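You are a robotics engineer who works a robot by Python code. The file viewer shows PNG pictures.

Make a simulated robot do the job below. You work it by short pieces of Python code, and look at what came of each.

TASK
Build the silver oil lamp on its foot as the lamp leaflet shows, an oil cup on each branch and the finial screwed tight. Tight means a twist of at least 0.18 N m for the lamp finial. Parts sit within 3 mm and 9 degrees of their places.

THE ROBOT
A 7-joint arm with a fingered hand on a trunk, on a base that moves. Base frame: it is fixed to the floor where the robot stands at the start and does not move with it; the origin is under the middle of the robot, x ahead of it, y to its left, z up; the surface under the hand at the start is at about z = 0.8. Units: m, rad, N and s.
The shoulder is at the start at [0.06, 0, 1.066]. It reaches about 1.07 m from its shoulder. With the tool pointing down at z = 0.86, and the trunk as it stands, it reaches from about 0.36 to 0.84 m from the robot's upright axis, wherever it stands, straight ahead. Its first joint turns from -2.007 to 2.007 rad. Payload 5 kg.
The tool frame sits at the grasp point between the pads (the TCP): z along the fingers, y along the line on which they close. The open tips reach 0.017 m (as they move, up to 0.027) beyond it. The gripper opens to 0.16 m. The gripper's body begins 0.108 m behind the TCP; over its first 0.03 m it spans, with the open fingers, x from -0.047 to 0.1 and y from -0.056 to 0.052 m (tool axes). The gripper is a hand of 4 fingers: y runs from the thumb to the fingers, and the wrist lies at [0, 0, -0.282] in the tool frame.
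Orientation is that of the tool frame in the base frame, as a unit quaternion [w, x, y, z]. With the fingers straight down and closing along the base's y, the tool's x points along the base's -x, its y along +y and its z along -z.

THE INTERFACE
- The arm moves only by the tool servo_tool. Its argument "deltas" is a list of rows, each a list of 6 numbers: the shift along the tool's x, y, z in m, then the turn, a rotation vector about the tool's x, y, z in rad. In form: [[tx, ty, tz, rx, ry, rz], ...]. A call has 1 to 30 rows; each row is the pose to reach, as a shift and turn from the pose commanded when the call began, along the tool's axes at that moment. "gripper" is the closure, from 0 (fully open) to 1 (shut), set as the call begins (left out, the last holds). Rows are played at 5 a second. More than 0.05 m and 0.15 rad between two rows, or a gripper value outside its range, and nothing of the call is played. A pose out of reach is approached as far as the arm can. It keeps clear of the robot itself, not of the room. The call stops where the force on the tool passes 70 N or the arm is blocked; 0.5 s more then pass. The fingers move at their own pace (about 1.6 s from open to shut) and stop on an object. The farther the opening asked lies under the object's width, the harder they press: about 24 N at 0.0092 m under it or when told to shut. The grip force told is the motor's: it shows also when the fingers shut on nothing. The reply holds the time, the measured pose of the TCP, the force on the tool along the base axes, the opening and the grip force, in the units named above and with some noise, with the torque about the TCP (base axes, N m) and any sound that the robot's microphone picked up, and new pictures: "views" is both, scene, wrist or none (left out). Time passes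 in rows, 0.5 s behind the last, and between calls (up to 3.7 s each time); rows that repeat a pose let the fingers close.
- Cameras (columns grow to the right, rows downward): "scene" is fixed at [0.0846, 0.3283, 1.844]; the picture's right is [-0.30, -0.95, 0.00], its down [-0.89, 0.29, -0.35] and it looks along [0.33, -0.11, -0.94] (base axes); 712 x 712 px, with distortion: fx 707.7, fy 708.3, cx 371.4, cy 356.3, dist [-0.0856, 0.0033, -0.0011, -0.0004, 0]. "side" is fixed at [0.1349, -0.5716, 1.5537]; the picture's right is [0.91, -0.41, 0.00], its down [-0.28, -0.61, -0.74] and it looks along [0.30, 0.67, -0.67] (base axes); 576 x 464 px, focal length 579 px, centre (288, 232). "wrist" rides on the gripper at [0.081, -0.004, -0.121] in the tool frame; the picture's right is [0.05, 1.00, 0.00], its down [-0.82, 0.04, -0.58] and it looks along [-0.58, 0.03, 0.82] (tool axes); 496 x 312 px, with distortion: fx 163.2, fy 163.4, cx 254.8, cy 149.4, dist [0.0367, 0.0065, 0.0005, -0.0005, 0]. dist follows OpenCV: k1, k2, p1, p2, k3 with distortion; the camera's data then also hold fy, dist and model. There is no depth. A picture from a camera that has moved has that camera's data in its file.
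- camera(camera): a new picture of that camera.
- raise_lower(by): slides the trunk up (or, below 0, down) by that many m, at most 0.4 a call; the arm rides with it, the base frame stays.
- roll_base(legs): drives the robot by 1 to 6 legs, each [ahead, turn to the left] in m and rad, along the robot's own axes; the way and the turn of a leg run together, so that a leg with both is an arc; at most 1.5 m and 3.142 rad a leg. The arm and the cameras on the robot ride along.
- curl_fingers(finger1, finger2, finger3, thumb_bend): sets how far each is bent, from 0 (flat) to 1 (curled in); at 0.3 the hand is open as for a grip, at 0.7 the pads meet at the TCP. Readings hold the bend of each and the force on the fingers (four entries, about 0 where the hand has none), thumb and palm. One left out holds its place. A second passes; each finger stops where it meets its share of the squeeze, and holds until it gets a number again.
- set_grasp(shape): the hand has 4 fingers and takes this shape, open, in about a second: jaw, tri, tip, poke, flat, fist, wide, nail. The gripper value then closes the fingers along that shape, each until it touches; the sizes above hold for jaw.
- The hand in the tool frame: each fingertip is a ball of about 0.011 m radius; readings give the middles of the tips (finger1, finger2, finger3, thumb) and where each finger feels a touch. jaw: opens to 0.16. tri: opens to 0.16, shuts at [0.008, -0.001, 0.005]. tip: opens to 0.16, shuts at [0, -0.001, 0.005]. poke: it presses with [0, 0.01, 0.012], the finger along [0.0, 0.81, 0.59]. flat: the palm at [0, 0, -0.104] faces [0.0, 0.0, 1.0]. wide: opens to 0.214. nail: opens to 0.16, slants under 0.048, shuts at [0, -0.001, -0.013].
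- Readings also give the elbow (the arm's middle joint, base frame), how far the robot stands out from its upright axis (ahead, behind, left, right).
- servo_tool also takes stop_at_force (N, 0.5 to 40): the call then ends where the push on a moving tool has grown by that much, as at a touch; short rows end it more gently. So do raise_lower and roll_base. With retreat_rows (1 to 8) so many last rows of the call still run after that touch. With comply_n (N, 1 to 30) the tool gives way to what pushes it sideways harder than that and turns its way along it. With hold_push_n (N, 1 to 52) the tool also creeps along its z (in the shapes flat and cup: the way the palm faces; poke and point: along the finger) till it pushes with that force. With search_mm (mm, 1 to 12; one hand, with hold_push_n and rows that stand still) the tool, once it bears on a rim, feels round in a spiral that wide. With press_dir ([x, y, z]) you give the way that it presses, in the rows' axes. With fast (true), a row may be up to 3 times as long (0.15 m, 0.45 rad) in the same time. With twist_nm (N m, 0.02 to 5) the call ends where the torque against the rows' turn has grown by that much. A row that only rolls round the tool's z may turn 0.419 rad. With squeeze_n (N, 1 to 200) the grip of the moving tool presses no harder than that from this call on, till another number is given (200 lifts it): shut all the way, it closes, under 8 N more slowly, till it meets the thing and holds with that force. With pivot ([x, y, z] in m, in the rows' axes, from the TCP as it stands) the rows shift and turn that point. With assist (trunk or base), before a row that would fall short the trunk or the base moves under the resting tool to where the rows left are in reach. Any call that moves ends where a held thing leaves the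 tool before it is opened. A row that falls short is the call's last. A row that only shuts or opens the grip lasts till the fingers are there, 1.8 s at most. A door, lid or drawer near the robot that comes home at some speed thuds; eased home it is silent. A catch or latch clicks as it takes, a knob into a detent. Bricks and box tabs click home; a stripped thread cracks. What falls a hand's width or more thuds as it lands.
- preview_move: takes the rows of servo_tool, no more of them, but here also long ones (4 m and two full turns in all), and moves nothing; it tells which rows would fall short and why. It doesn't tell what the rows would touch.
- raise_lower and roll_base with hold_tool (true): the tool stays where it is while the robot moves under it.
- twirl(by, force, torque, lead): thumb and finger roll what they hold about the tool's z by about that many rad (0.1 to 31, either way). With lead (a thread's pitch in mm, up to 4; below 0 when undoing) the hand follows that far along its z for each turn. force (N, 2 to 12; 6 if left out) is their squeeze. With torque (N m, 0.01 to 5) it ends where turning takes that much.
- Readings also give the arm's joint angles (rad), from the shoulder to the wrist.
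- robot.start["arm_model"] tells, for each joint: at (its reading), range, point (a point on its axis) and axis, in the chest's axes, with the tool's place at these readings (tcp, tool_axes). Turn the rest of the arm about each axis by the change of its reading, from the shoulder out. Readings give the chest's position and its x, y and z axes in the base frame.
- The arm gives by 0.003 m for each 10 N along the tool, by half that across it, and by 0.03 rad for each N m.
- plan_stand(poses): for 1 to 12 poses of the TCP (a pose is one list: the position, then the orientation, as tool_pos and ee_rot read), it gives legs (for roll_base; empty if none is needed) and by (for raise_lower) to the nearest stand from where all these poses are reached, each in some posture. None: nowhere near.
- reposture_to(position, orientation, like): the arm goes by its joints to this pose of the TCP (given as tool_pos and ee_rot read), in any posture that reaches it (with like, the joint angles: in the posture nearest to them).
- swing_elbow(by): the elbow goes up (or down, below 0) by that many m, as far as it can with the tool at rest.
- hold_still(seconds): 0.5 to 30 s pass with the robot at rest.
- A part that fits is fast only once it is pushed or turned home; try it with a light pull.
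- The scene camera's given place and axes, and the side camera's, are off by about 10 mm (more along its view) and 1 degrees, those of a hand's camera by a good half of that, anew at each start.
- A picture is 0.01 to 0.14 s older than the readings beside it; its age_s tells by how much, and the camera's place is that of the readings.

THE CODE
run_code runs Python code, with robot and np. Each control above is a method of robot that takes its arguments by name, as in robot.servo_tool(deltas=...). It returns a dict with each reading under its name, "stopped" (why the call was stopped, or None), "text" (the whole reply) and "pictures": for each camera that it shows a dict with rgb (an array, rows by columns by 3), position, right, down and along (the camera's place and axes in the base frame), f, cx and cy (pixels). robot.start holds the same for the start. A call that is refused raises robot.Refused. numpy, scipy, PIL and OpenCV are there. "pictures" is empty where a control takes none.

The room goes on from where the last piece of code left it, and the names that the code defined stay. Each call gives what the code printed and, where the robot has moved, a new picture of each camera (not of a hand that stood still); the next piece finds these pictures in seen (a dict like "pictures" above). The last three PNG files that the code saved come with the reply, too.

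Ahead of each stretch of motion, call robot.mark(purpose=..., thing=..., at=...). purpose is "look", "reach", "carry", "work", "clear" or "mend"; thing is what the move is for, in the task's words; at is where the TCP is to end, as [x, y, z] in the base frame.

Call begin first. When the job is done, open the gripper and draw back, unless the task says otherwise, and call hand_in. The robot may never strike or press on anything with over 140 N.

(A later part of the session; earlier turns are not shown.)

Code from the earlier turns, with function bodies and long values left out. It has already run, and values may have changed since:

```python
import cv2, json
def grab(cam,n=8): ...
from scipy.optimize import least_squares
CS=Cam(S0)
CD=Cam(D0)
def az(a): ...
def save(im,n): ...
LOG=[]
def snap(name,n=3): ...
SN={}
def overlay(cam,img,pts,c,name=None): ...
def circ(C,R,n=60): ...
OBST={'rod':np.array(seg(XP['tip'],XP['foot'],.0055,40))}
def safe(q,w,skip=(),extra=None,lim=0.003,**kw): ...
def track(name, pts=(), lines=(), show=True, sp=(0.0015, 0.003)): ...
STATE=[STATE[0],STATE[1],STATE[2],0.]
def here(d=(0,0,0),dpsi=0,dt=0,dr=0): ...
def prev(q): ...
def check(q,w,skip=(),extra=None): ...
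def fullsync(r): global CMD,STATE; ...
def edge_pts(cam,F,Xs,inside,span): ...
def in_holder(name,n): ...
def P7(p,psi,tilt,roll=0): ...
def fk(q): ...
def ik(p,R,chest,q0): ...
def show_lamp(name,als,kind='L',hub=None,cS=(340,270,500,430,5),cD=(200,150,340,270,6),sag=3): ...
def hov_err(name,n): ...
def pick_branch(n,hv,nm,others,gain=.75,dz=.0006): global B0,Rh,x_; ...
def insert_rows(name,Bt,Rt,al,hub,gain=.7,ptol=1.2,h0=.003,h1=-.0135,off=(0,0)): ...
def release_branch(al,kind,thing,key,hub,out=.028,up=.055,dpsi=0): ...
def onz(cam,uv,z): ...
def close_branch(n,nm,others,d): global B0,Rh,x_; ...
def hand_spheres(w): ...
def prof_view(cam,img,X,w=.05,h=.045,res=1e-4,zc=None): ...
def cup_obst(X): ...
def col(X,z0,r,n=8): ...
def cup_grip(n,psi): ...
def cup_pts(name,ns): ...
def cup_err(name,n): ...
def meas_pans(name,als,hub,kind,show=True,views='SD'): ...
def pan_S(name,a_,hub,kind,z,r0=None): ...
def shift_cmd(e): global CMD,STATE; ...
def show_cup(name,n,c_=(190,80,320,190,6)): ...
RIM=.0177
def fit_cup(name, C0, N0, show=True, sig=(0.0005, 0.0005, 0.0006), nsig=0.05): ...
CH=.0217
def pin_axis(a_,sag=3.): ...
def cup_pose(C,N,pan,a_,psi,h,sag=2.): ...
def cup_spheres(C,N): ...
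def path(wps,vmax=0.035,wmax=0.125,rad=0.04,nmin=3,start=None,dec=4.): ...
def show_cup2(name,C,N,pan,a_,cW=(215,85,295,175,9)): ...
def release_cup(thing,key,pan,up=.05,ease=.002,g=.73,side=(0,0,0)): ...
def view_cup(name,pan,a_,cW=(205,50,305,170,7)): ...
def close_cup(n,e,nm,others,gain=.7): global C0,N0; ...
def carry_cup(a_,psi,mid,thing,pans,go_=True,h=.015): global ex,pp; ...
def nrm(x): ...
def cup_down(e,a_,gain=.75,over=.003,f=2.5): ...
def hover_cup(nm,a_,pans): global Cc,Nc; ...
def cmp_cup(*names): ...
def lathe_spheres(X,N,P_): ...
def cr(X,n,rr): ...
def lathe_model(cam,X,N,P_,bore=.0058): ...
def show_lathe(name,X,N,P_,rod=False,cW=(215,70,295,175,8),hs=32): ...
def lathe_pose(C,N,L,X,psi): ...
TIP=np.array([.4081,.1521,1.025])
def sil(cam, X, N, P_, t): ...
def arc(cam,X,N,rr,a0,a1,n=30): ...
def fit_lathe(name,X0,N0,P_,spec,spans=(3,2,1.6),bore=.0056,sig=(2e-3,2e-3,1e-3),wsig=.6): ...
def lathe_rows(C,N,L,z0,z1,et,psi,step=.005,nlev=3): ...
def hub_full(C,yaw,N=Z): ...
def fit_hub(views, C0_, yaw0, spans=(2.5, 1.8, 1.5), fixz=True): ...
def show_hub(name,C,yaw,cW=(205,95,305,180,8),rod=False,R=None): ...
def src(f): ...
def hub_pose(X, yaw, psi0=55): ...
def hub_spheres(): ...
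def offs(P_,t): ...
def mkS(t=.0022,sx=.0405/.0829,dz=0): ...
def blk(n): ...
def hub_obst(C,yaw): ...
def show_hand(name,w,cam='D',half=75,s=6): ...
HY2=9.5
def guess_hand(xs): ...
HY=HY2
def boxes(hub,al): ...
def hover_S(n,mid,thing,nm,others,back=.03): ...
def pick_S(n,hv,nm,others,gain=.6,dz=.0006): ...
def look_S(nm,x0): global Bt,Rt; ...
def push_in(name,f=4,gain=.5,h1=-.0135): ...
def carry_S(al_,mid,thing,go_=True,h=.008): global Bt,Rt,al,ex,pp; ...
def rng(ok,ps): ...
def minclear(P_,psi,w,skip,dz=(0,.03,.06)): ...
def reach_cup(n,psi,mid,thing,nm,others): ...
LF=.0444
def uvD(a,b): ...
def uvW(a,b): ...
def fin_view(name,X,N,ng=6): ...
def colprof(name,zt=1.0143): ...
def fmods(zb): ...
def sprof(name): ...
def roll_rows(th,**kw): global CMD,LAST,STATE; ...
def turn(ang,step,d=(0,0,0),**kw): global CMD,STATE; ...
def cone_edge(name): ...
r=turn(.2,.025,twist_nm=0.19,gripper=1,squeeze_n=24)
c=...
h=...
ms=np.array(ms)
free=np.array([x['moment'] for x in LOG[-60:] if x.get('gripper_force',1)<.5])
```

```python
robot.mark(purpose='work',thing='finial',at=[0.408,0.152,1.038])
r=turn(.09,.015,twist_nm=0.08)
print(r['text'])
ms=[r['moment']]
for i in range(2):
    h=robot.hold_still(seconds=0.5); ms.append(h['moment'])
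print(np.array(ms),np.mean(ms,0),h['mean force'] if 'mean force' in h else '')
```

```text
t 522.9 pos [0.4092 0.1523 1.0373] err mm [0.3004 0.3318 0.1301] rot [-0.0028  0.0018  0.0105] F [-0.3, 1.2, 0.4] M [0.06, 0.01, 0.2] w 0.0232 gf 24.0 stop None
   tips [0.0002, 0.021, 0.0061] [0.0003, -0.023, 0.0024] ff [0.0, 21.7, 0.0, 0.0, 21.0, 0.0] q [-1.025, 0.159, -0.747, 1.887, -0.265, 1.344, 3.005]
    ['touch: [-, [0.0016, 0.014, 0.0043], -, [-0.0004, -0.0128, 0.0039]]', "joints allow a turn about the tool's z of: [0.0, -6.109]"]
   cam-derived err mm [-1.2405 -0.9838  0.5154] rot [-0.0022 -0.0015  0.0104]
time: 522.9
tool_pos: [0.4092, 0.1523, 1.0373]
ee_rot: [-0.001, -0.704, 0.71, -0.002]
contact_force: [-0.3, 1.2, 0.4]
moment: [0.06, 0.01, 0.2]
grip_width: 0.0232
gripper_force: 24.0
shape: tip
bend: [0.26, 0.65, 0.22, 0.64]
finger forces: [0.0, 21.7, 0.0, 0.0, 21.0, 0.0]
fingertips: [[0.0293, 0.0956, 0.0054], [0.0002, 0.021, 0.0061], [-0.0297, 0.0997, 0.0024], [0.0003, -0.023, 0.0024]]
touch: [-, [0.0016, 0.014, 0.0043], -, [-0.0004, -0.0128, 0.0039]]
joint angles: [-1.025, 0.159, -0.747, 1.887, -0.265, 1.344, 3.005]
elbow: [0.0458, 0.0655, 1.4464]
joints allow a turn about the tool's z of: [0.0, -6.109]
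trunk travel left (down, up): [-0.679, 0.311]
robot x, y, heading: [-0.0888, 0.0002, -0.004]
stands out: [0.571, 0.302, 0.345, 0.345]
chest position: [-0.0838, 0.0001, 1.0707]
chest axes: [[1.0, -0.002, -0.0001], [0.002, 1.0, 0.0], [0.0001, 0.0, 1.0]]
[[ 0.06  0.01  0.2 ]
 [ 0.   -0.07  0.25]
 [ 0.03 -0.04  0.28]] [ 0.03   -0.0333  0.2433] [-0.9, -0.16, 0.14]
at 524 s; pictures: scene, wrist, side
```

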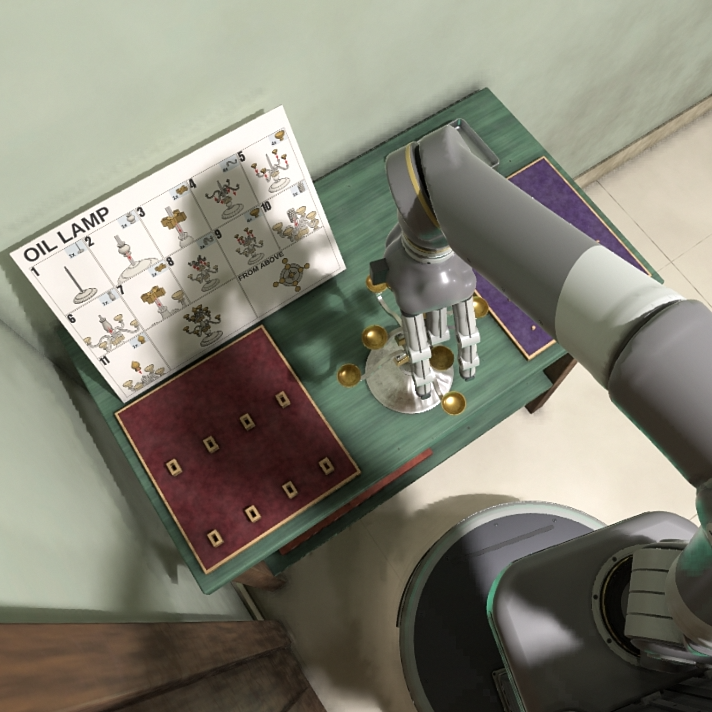

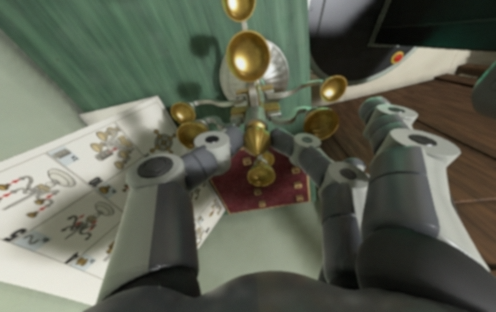

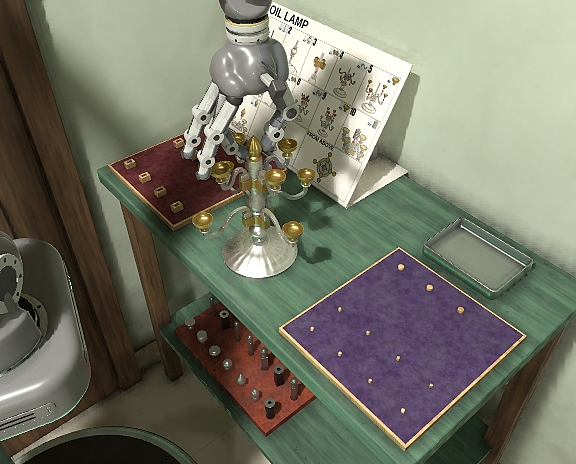

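```python
OBST['finon']=np.array([[*TIP[:2],z,rr] for z,rr in((1.018,.009),(1.026,.010),(1.034,.0135),(1.042,.010),(1.05,.005),(1.056,.002))])
s=here(); print(s)
q1=[s+np.r_[0,0,z,dp,0,0] for z,dp in((0,0),(.001,0),(.008,1),(.025,4),(.05,9),(.078,15))]
st=[q1[-1][:3],*q1[-1][3:]]
q2=path([(np.array([.40,.125,1.17]),-62,0,0),(np.array([.385,.05,1.20]),-35,0,0)],start=st,rad=.05)
print(prev(np.vstack([q1,q2])),len(q2)); print(check(q1,.042)); print(check(q2,.16),check(q2,.09))
robot.mark(purpose='clear',thing='finial',at=[0.385,0.05,1.20])
r=safe(q1,.042,gripper=0.72)
r=safe(q2,.16,gripper=0.0)
snap('F0',8);p,R=track('F0')
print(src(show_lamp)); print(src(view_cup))
```

```text
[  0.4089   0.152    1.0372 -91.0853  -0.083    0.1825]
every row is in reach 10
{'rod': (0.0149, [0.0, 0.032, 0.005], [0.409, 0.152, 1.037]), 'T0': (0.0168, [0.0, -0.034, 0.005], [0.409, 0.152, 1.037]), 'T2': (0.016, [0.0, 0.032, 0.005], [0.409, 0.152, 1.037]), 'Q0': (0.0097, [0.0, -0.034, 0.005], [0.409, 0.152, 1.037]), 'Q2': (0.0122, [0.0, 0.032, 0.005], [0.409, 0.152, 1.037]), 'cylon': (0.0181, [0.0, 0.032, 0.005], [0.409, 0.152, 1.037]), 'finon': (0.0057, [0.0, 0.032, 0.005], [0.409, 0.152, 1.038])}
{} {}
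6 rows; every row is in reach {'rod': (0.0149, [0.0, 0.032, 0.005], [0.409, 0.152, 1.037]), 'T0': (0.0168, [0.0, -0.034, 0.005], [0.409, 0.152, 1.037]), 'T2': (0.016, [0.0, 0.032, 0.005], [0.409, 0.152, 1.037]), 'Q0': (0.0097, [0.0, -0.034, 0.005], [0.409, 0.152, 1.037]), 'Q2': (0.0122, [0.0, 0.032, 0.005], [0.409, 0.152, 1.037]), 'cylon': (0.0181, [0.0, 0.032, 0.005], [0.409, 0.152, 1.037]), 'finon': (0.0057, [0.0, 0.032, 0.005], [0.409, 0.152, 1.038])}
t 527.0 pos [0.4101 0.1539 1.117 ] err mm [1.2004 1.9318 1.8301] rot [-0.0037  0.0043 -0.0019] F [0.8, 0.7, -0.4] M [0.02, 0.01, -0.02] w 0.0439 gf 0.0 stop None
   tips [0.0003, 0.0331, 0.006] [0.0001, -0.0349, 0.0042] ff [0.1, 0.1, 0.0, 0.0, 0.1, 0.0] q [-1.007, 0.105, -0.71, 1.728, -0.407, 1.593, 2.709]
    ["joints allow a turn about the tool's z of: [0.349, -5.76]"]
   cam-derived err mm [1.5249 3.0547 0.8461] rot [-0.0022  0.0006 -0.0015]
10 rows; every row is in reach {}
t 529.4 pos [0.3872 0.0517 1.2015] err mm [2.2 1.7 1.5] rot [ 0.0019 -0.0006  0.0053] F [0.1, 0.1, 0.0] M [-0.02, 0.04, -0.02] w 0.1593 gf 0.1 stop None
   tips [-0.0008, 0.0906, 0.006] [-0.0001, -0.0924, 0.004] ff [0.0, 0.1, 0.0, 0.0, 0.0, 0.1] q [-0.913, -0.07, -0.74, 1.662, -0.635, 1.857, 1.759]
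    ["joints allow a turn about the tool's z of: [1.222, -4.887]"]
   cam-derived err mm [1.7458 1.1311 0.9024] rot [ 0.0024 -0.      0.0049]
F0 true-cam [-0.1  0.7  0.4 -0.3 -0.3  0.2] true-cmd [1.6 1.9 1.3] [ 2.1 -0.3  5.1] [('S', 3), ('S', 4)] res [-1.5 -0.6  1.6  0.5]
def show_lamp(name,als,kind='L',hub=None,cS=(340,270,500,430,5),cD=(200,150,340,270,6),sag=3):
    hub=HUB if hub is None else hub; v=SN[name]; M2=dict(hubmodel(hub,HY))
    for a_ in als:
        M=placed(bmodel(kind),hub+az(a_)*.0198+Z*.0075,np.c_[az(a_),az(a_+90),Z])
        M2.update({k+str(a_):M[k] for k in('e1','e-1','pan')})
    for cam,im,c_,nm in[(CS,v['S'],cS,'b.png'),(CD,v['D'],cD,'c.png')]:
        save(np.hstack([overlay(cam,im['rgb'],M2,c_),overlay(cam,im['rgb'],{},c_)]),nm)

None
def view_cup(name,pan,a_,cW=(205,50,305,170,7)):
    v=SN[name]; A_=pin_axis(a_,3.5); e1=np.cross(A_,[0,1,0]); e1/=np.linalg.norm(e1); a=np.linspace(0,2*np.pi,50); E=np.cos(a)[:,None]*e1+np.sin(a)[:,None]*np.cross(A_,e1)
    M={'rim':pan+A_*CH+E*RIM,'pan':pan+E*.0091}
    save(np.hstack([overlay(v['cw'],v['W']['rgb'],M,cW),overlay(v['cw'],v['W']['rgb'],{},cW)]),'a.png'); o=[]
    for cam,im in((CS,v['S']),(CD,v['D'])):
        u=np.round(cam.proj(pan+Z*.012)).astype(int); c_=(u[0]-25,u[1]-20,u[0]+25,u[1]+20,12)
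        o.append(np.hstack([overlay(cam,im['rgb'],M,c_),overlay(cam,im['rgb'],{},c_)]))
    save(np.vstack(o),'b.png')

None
at 529 s; pictures: scene, wrist, side
```

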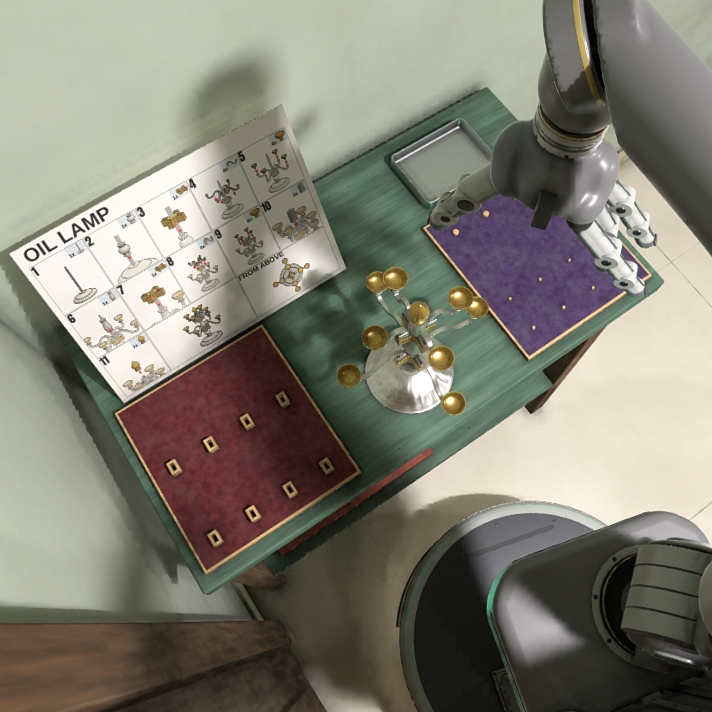

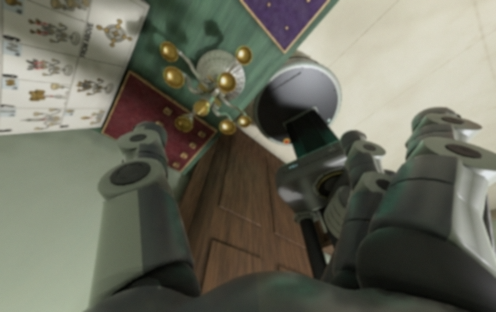

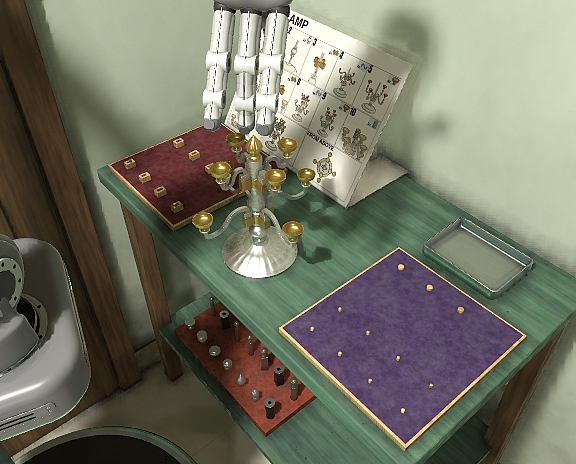

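```python
v=SN['F0']
cS_=(330,255,500,425,5); cD_=(185,125,325,285,5)
save(np.hstack([overlay(CS,SN['E1']['S']['rgb'],{},cS_),overlay(CS,v['S']['rgb'],{},cS_)]),'a.png')
save(np.hstack([overlay(CD,SN['E2']['D']['rgb'],{},cD_),overlay(CD,v['D']['rgb'],{},cD_)]),'b.png')
def fit_rim(name,X0,cams=('S',),rr=None,span=2.2):
    rr=RIM if rr is None else rr; X=np.array(X0,float); cm={'S':CS,'D':CD}
    for it in range(3):
        E={c:edge_pts(cm[c],SN[name][c]['rgb'],circ(X,rr,48),X,span) for c in cams}
        def f(y): return np.concatenate([w*((cm[c].proj(circ(np.r_[y[:2],X[2]],rr,48))-e_)*N_).sum(1)+w*y[2] for c,(e_,N_,w) in E.items()])
        y=least_squares(f,np.r_[X[:2],0],loss='soft_l1',f_scale=.3,x_scale=[1e-3,1e-3,.3]).x; X[:2]=y[:2]; span=1.6
    return X
print(RIM,CH,HY,HY2)
for tier,(rad,z,a0) in {'upper':(.0626,1.017,HY2),'lower':(.105,.935,HY)}.items():
    for k in range(4):
        X0=np.r_[TIP[:2],z]+az(a0+90*k)*rad; o=[]
        for nm in('E1','F0'):
            X_=fit_rim(nm,X0); d_=X_[:2]-TIP[:2]; o.append((round(np.hypot(*d_)*1e3,1),round((np.degrees(np.arctan2(d_[1],d_[0]))-90*k+180)%360-180,2)))
        print(tier,k,o)
save(cv2.resize(SN['E1']['S']['rgb'][100:410,5:350],None,fx=4,fy=4,interpolation=cv2.INTER_LANCZOS4),'c.png')
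```

```text
0.0177 0.0217 9.5 9.5
upper 0 [(np.float64(62.4), np.float64(10.83)), (np.float64(64.0), np.float64(9.58))]
upper 1 [(np.float64(63.9), np.float64(10.16)), (np.float64(63.6), np.float64(8.72))]
upper 2 [(np.float64(63.0), np.float64(9.42)), (np.float64(62.7), np.float64(7.14))]
upper 3 [(np.float64(64.5), np.float64(9.72)), (np.float64(64.5), np.float64(8.64))]
lower 0 [(np.float64(104.7), np.float64(11.26)), (np.float64(105.5), np.float64(10.72))]
lower 1 [(np.float64(105.6), np.float64(10.67)), (np.float64(105.5), np.float64(10.93))]
lower 2 [(np.float64(104.8), np.float64(10.57)), (np.float64(104.8), np.float64(10.43))]
lower 3 [(np.float64(105.3), np.float64(11.37)), (np.float64(104.8), np.float64(11.15))]
at 529 s; pictures: a.png, b.png, c.png
```

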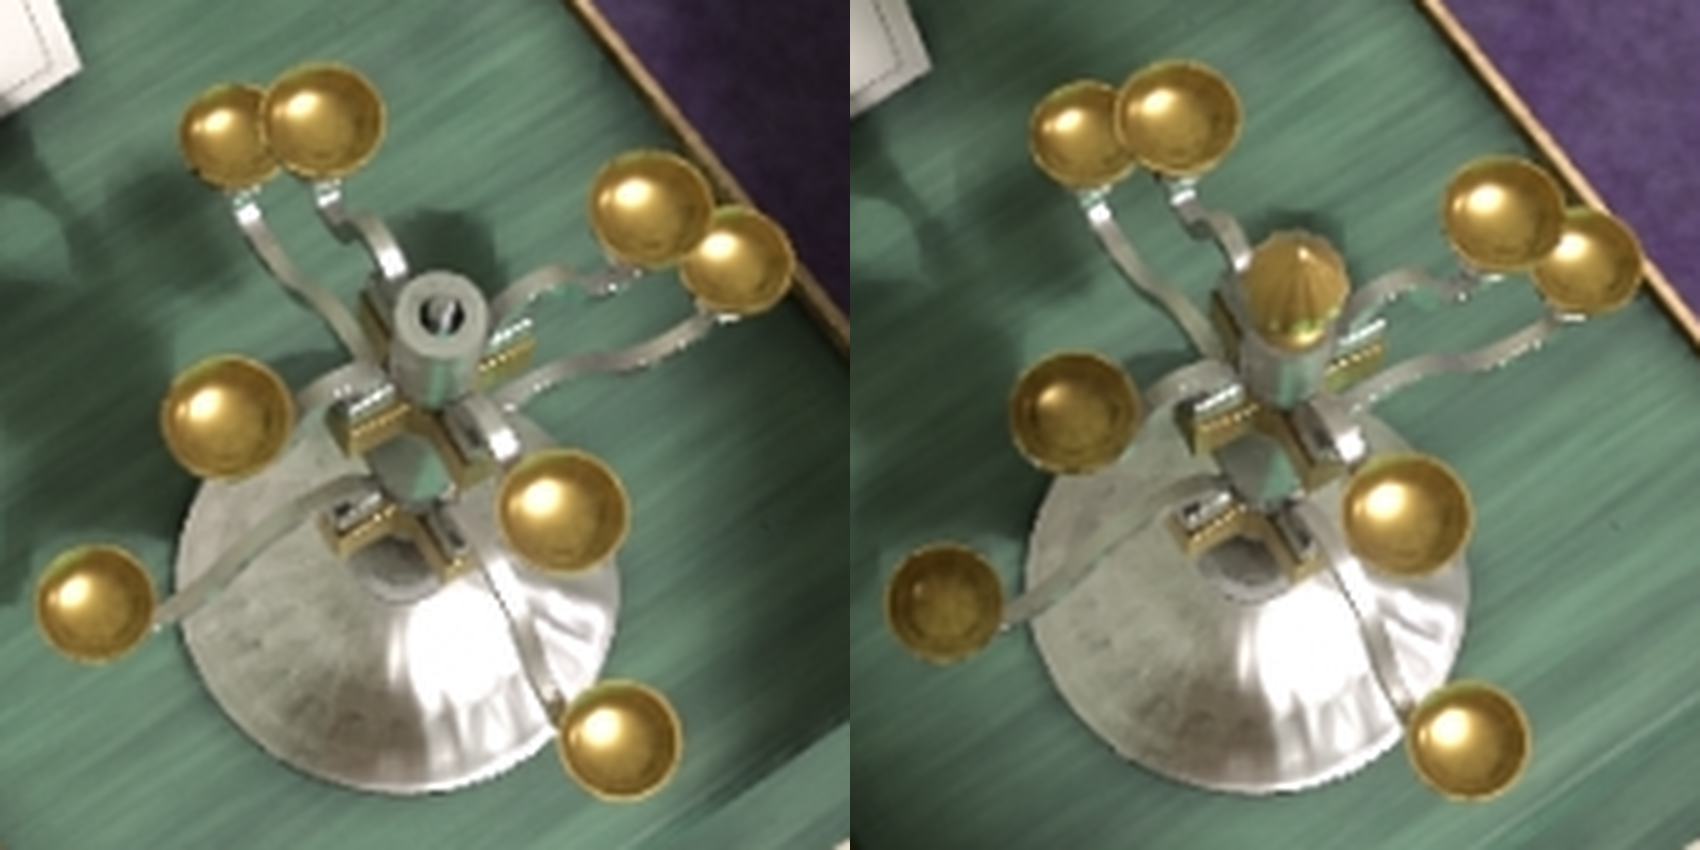

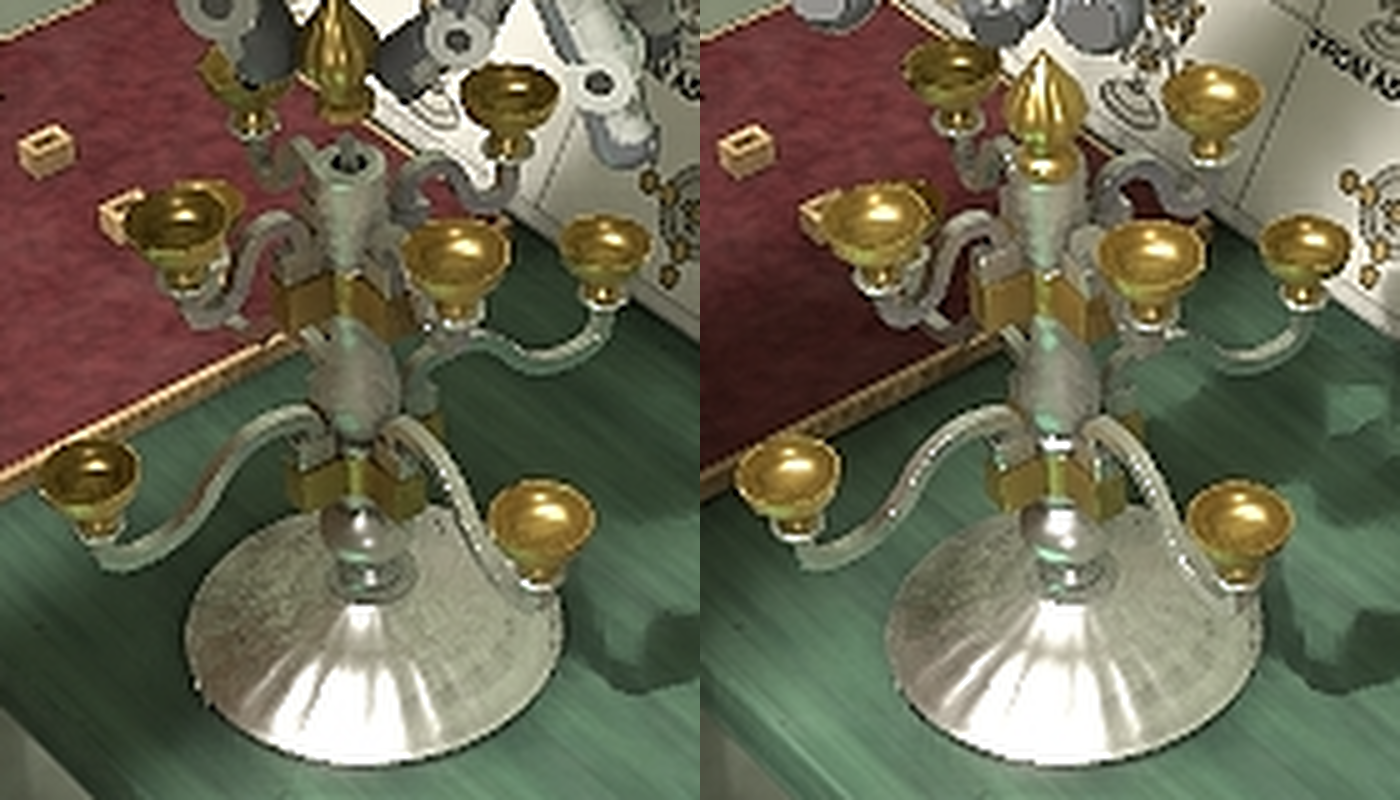

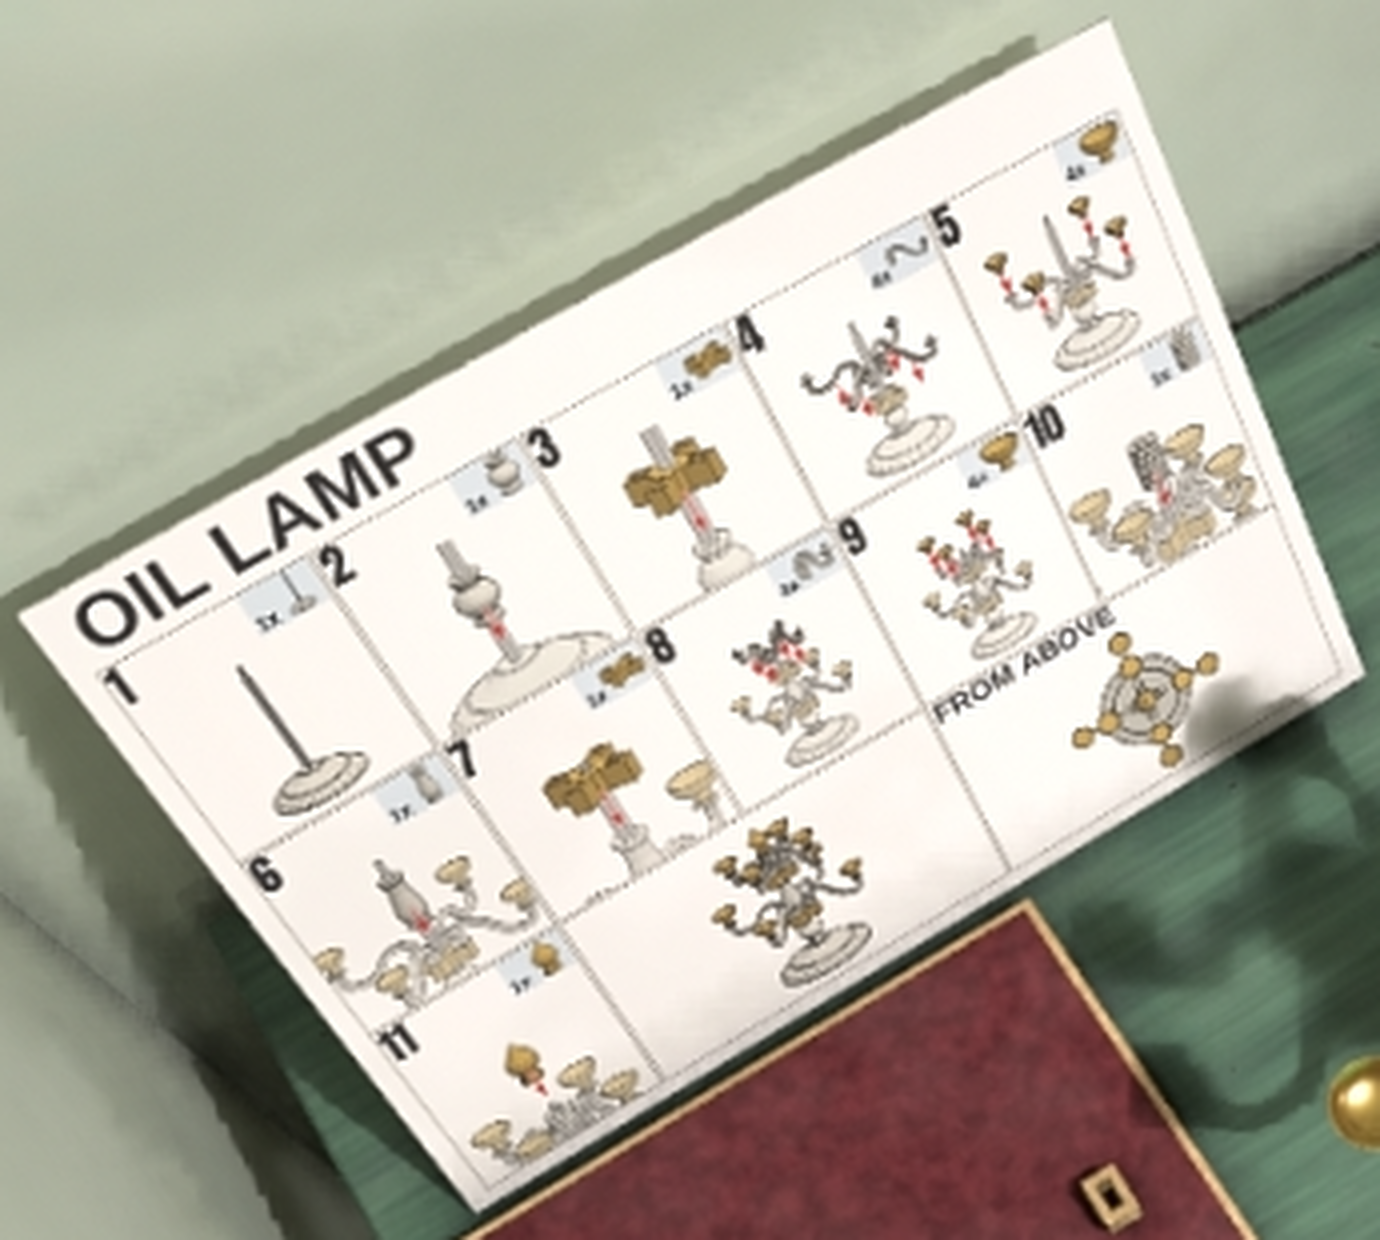

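```python
P0=robot.start['pictures']
save(np.hstack([P0['scene']['rgb'],v['S']['rgb']]),'a.png')
if 'side' in P0: save(np.hstack([P0['side']['rgb'],v['D']['rgb']]),'b.png')
fin_=grab('side',8); c_=(232,122,276,172,16)
X_=np.r_[TIP[:2],1.0143+LF]
save(np.hstack([overlay(CD,fin_['rgb'],fmods(1.0143),c_),overlay(CD,fin_['rgb'],{},c_)]),'c.png')
```

```text
at 529 s; pictures: a.png, b.png, c.png
```

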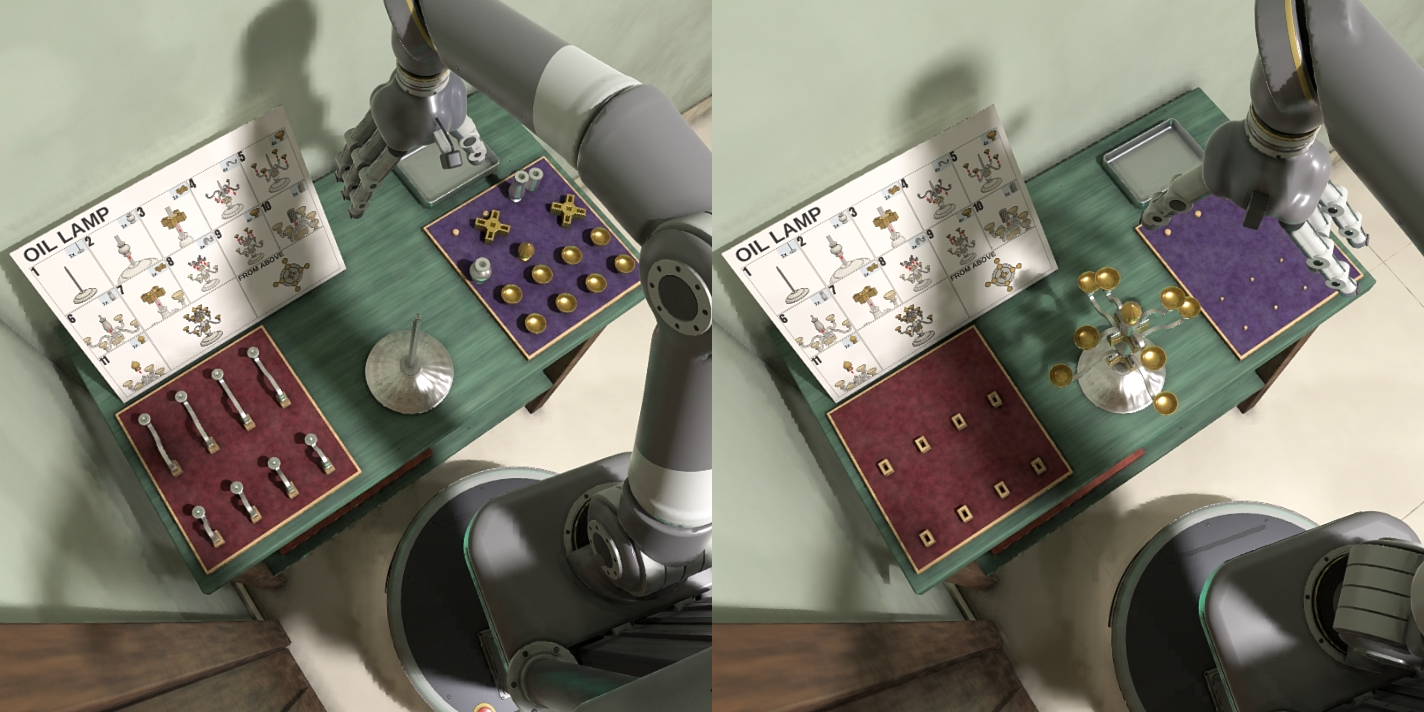

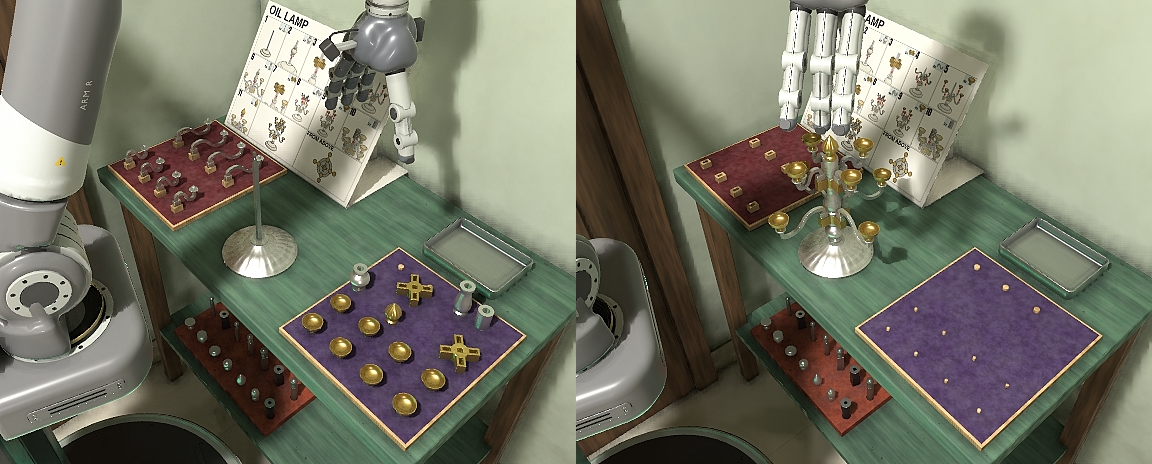

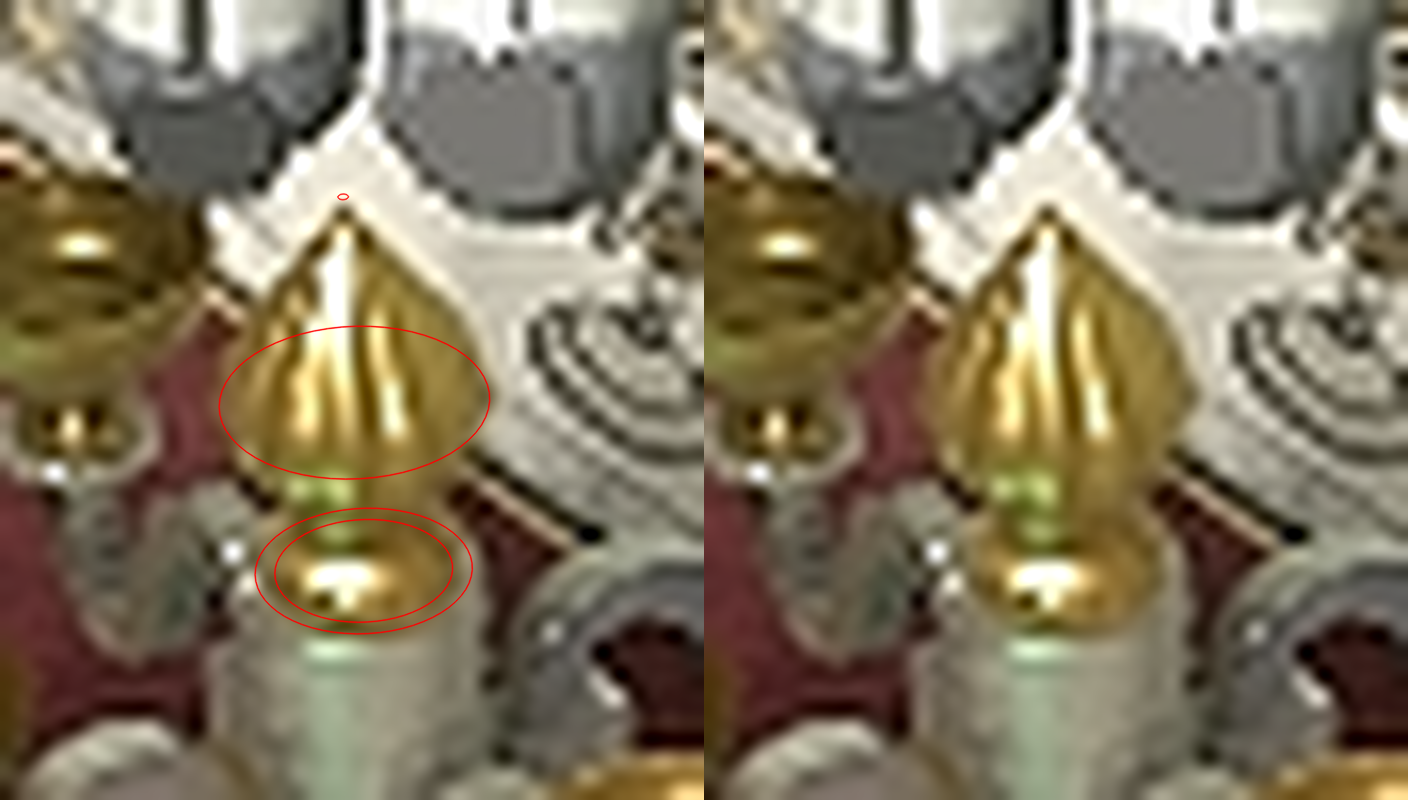

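Request:
hand_in()

```text
Handed in.
```

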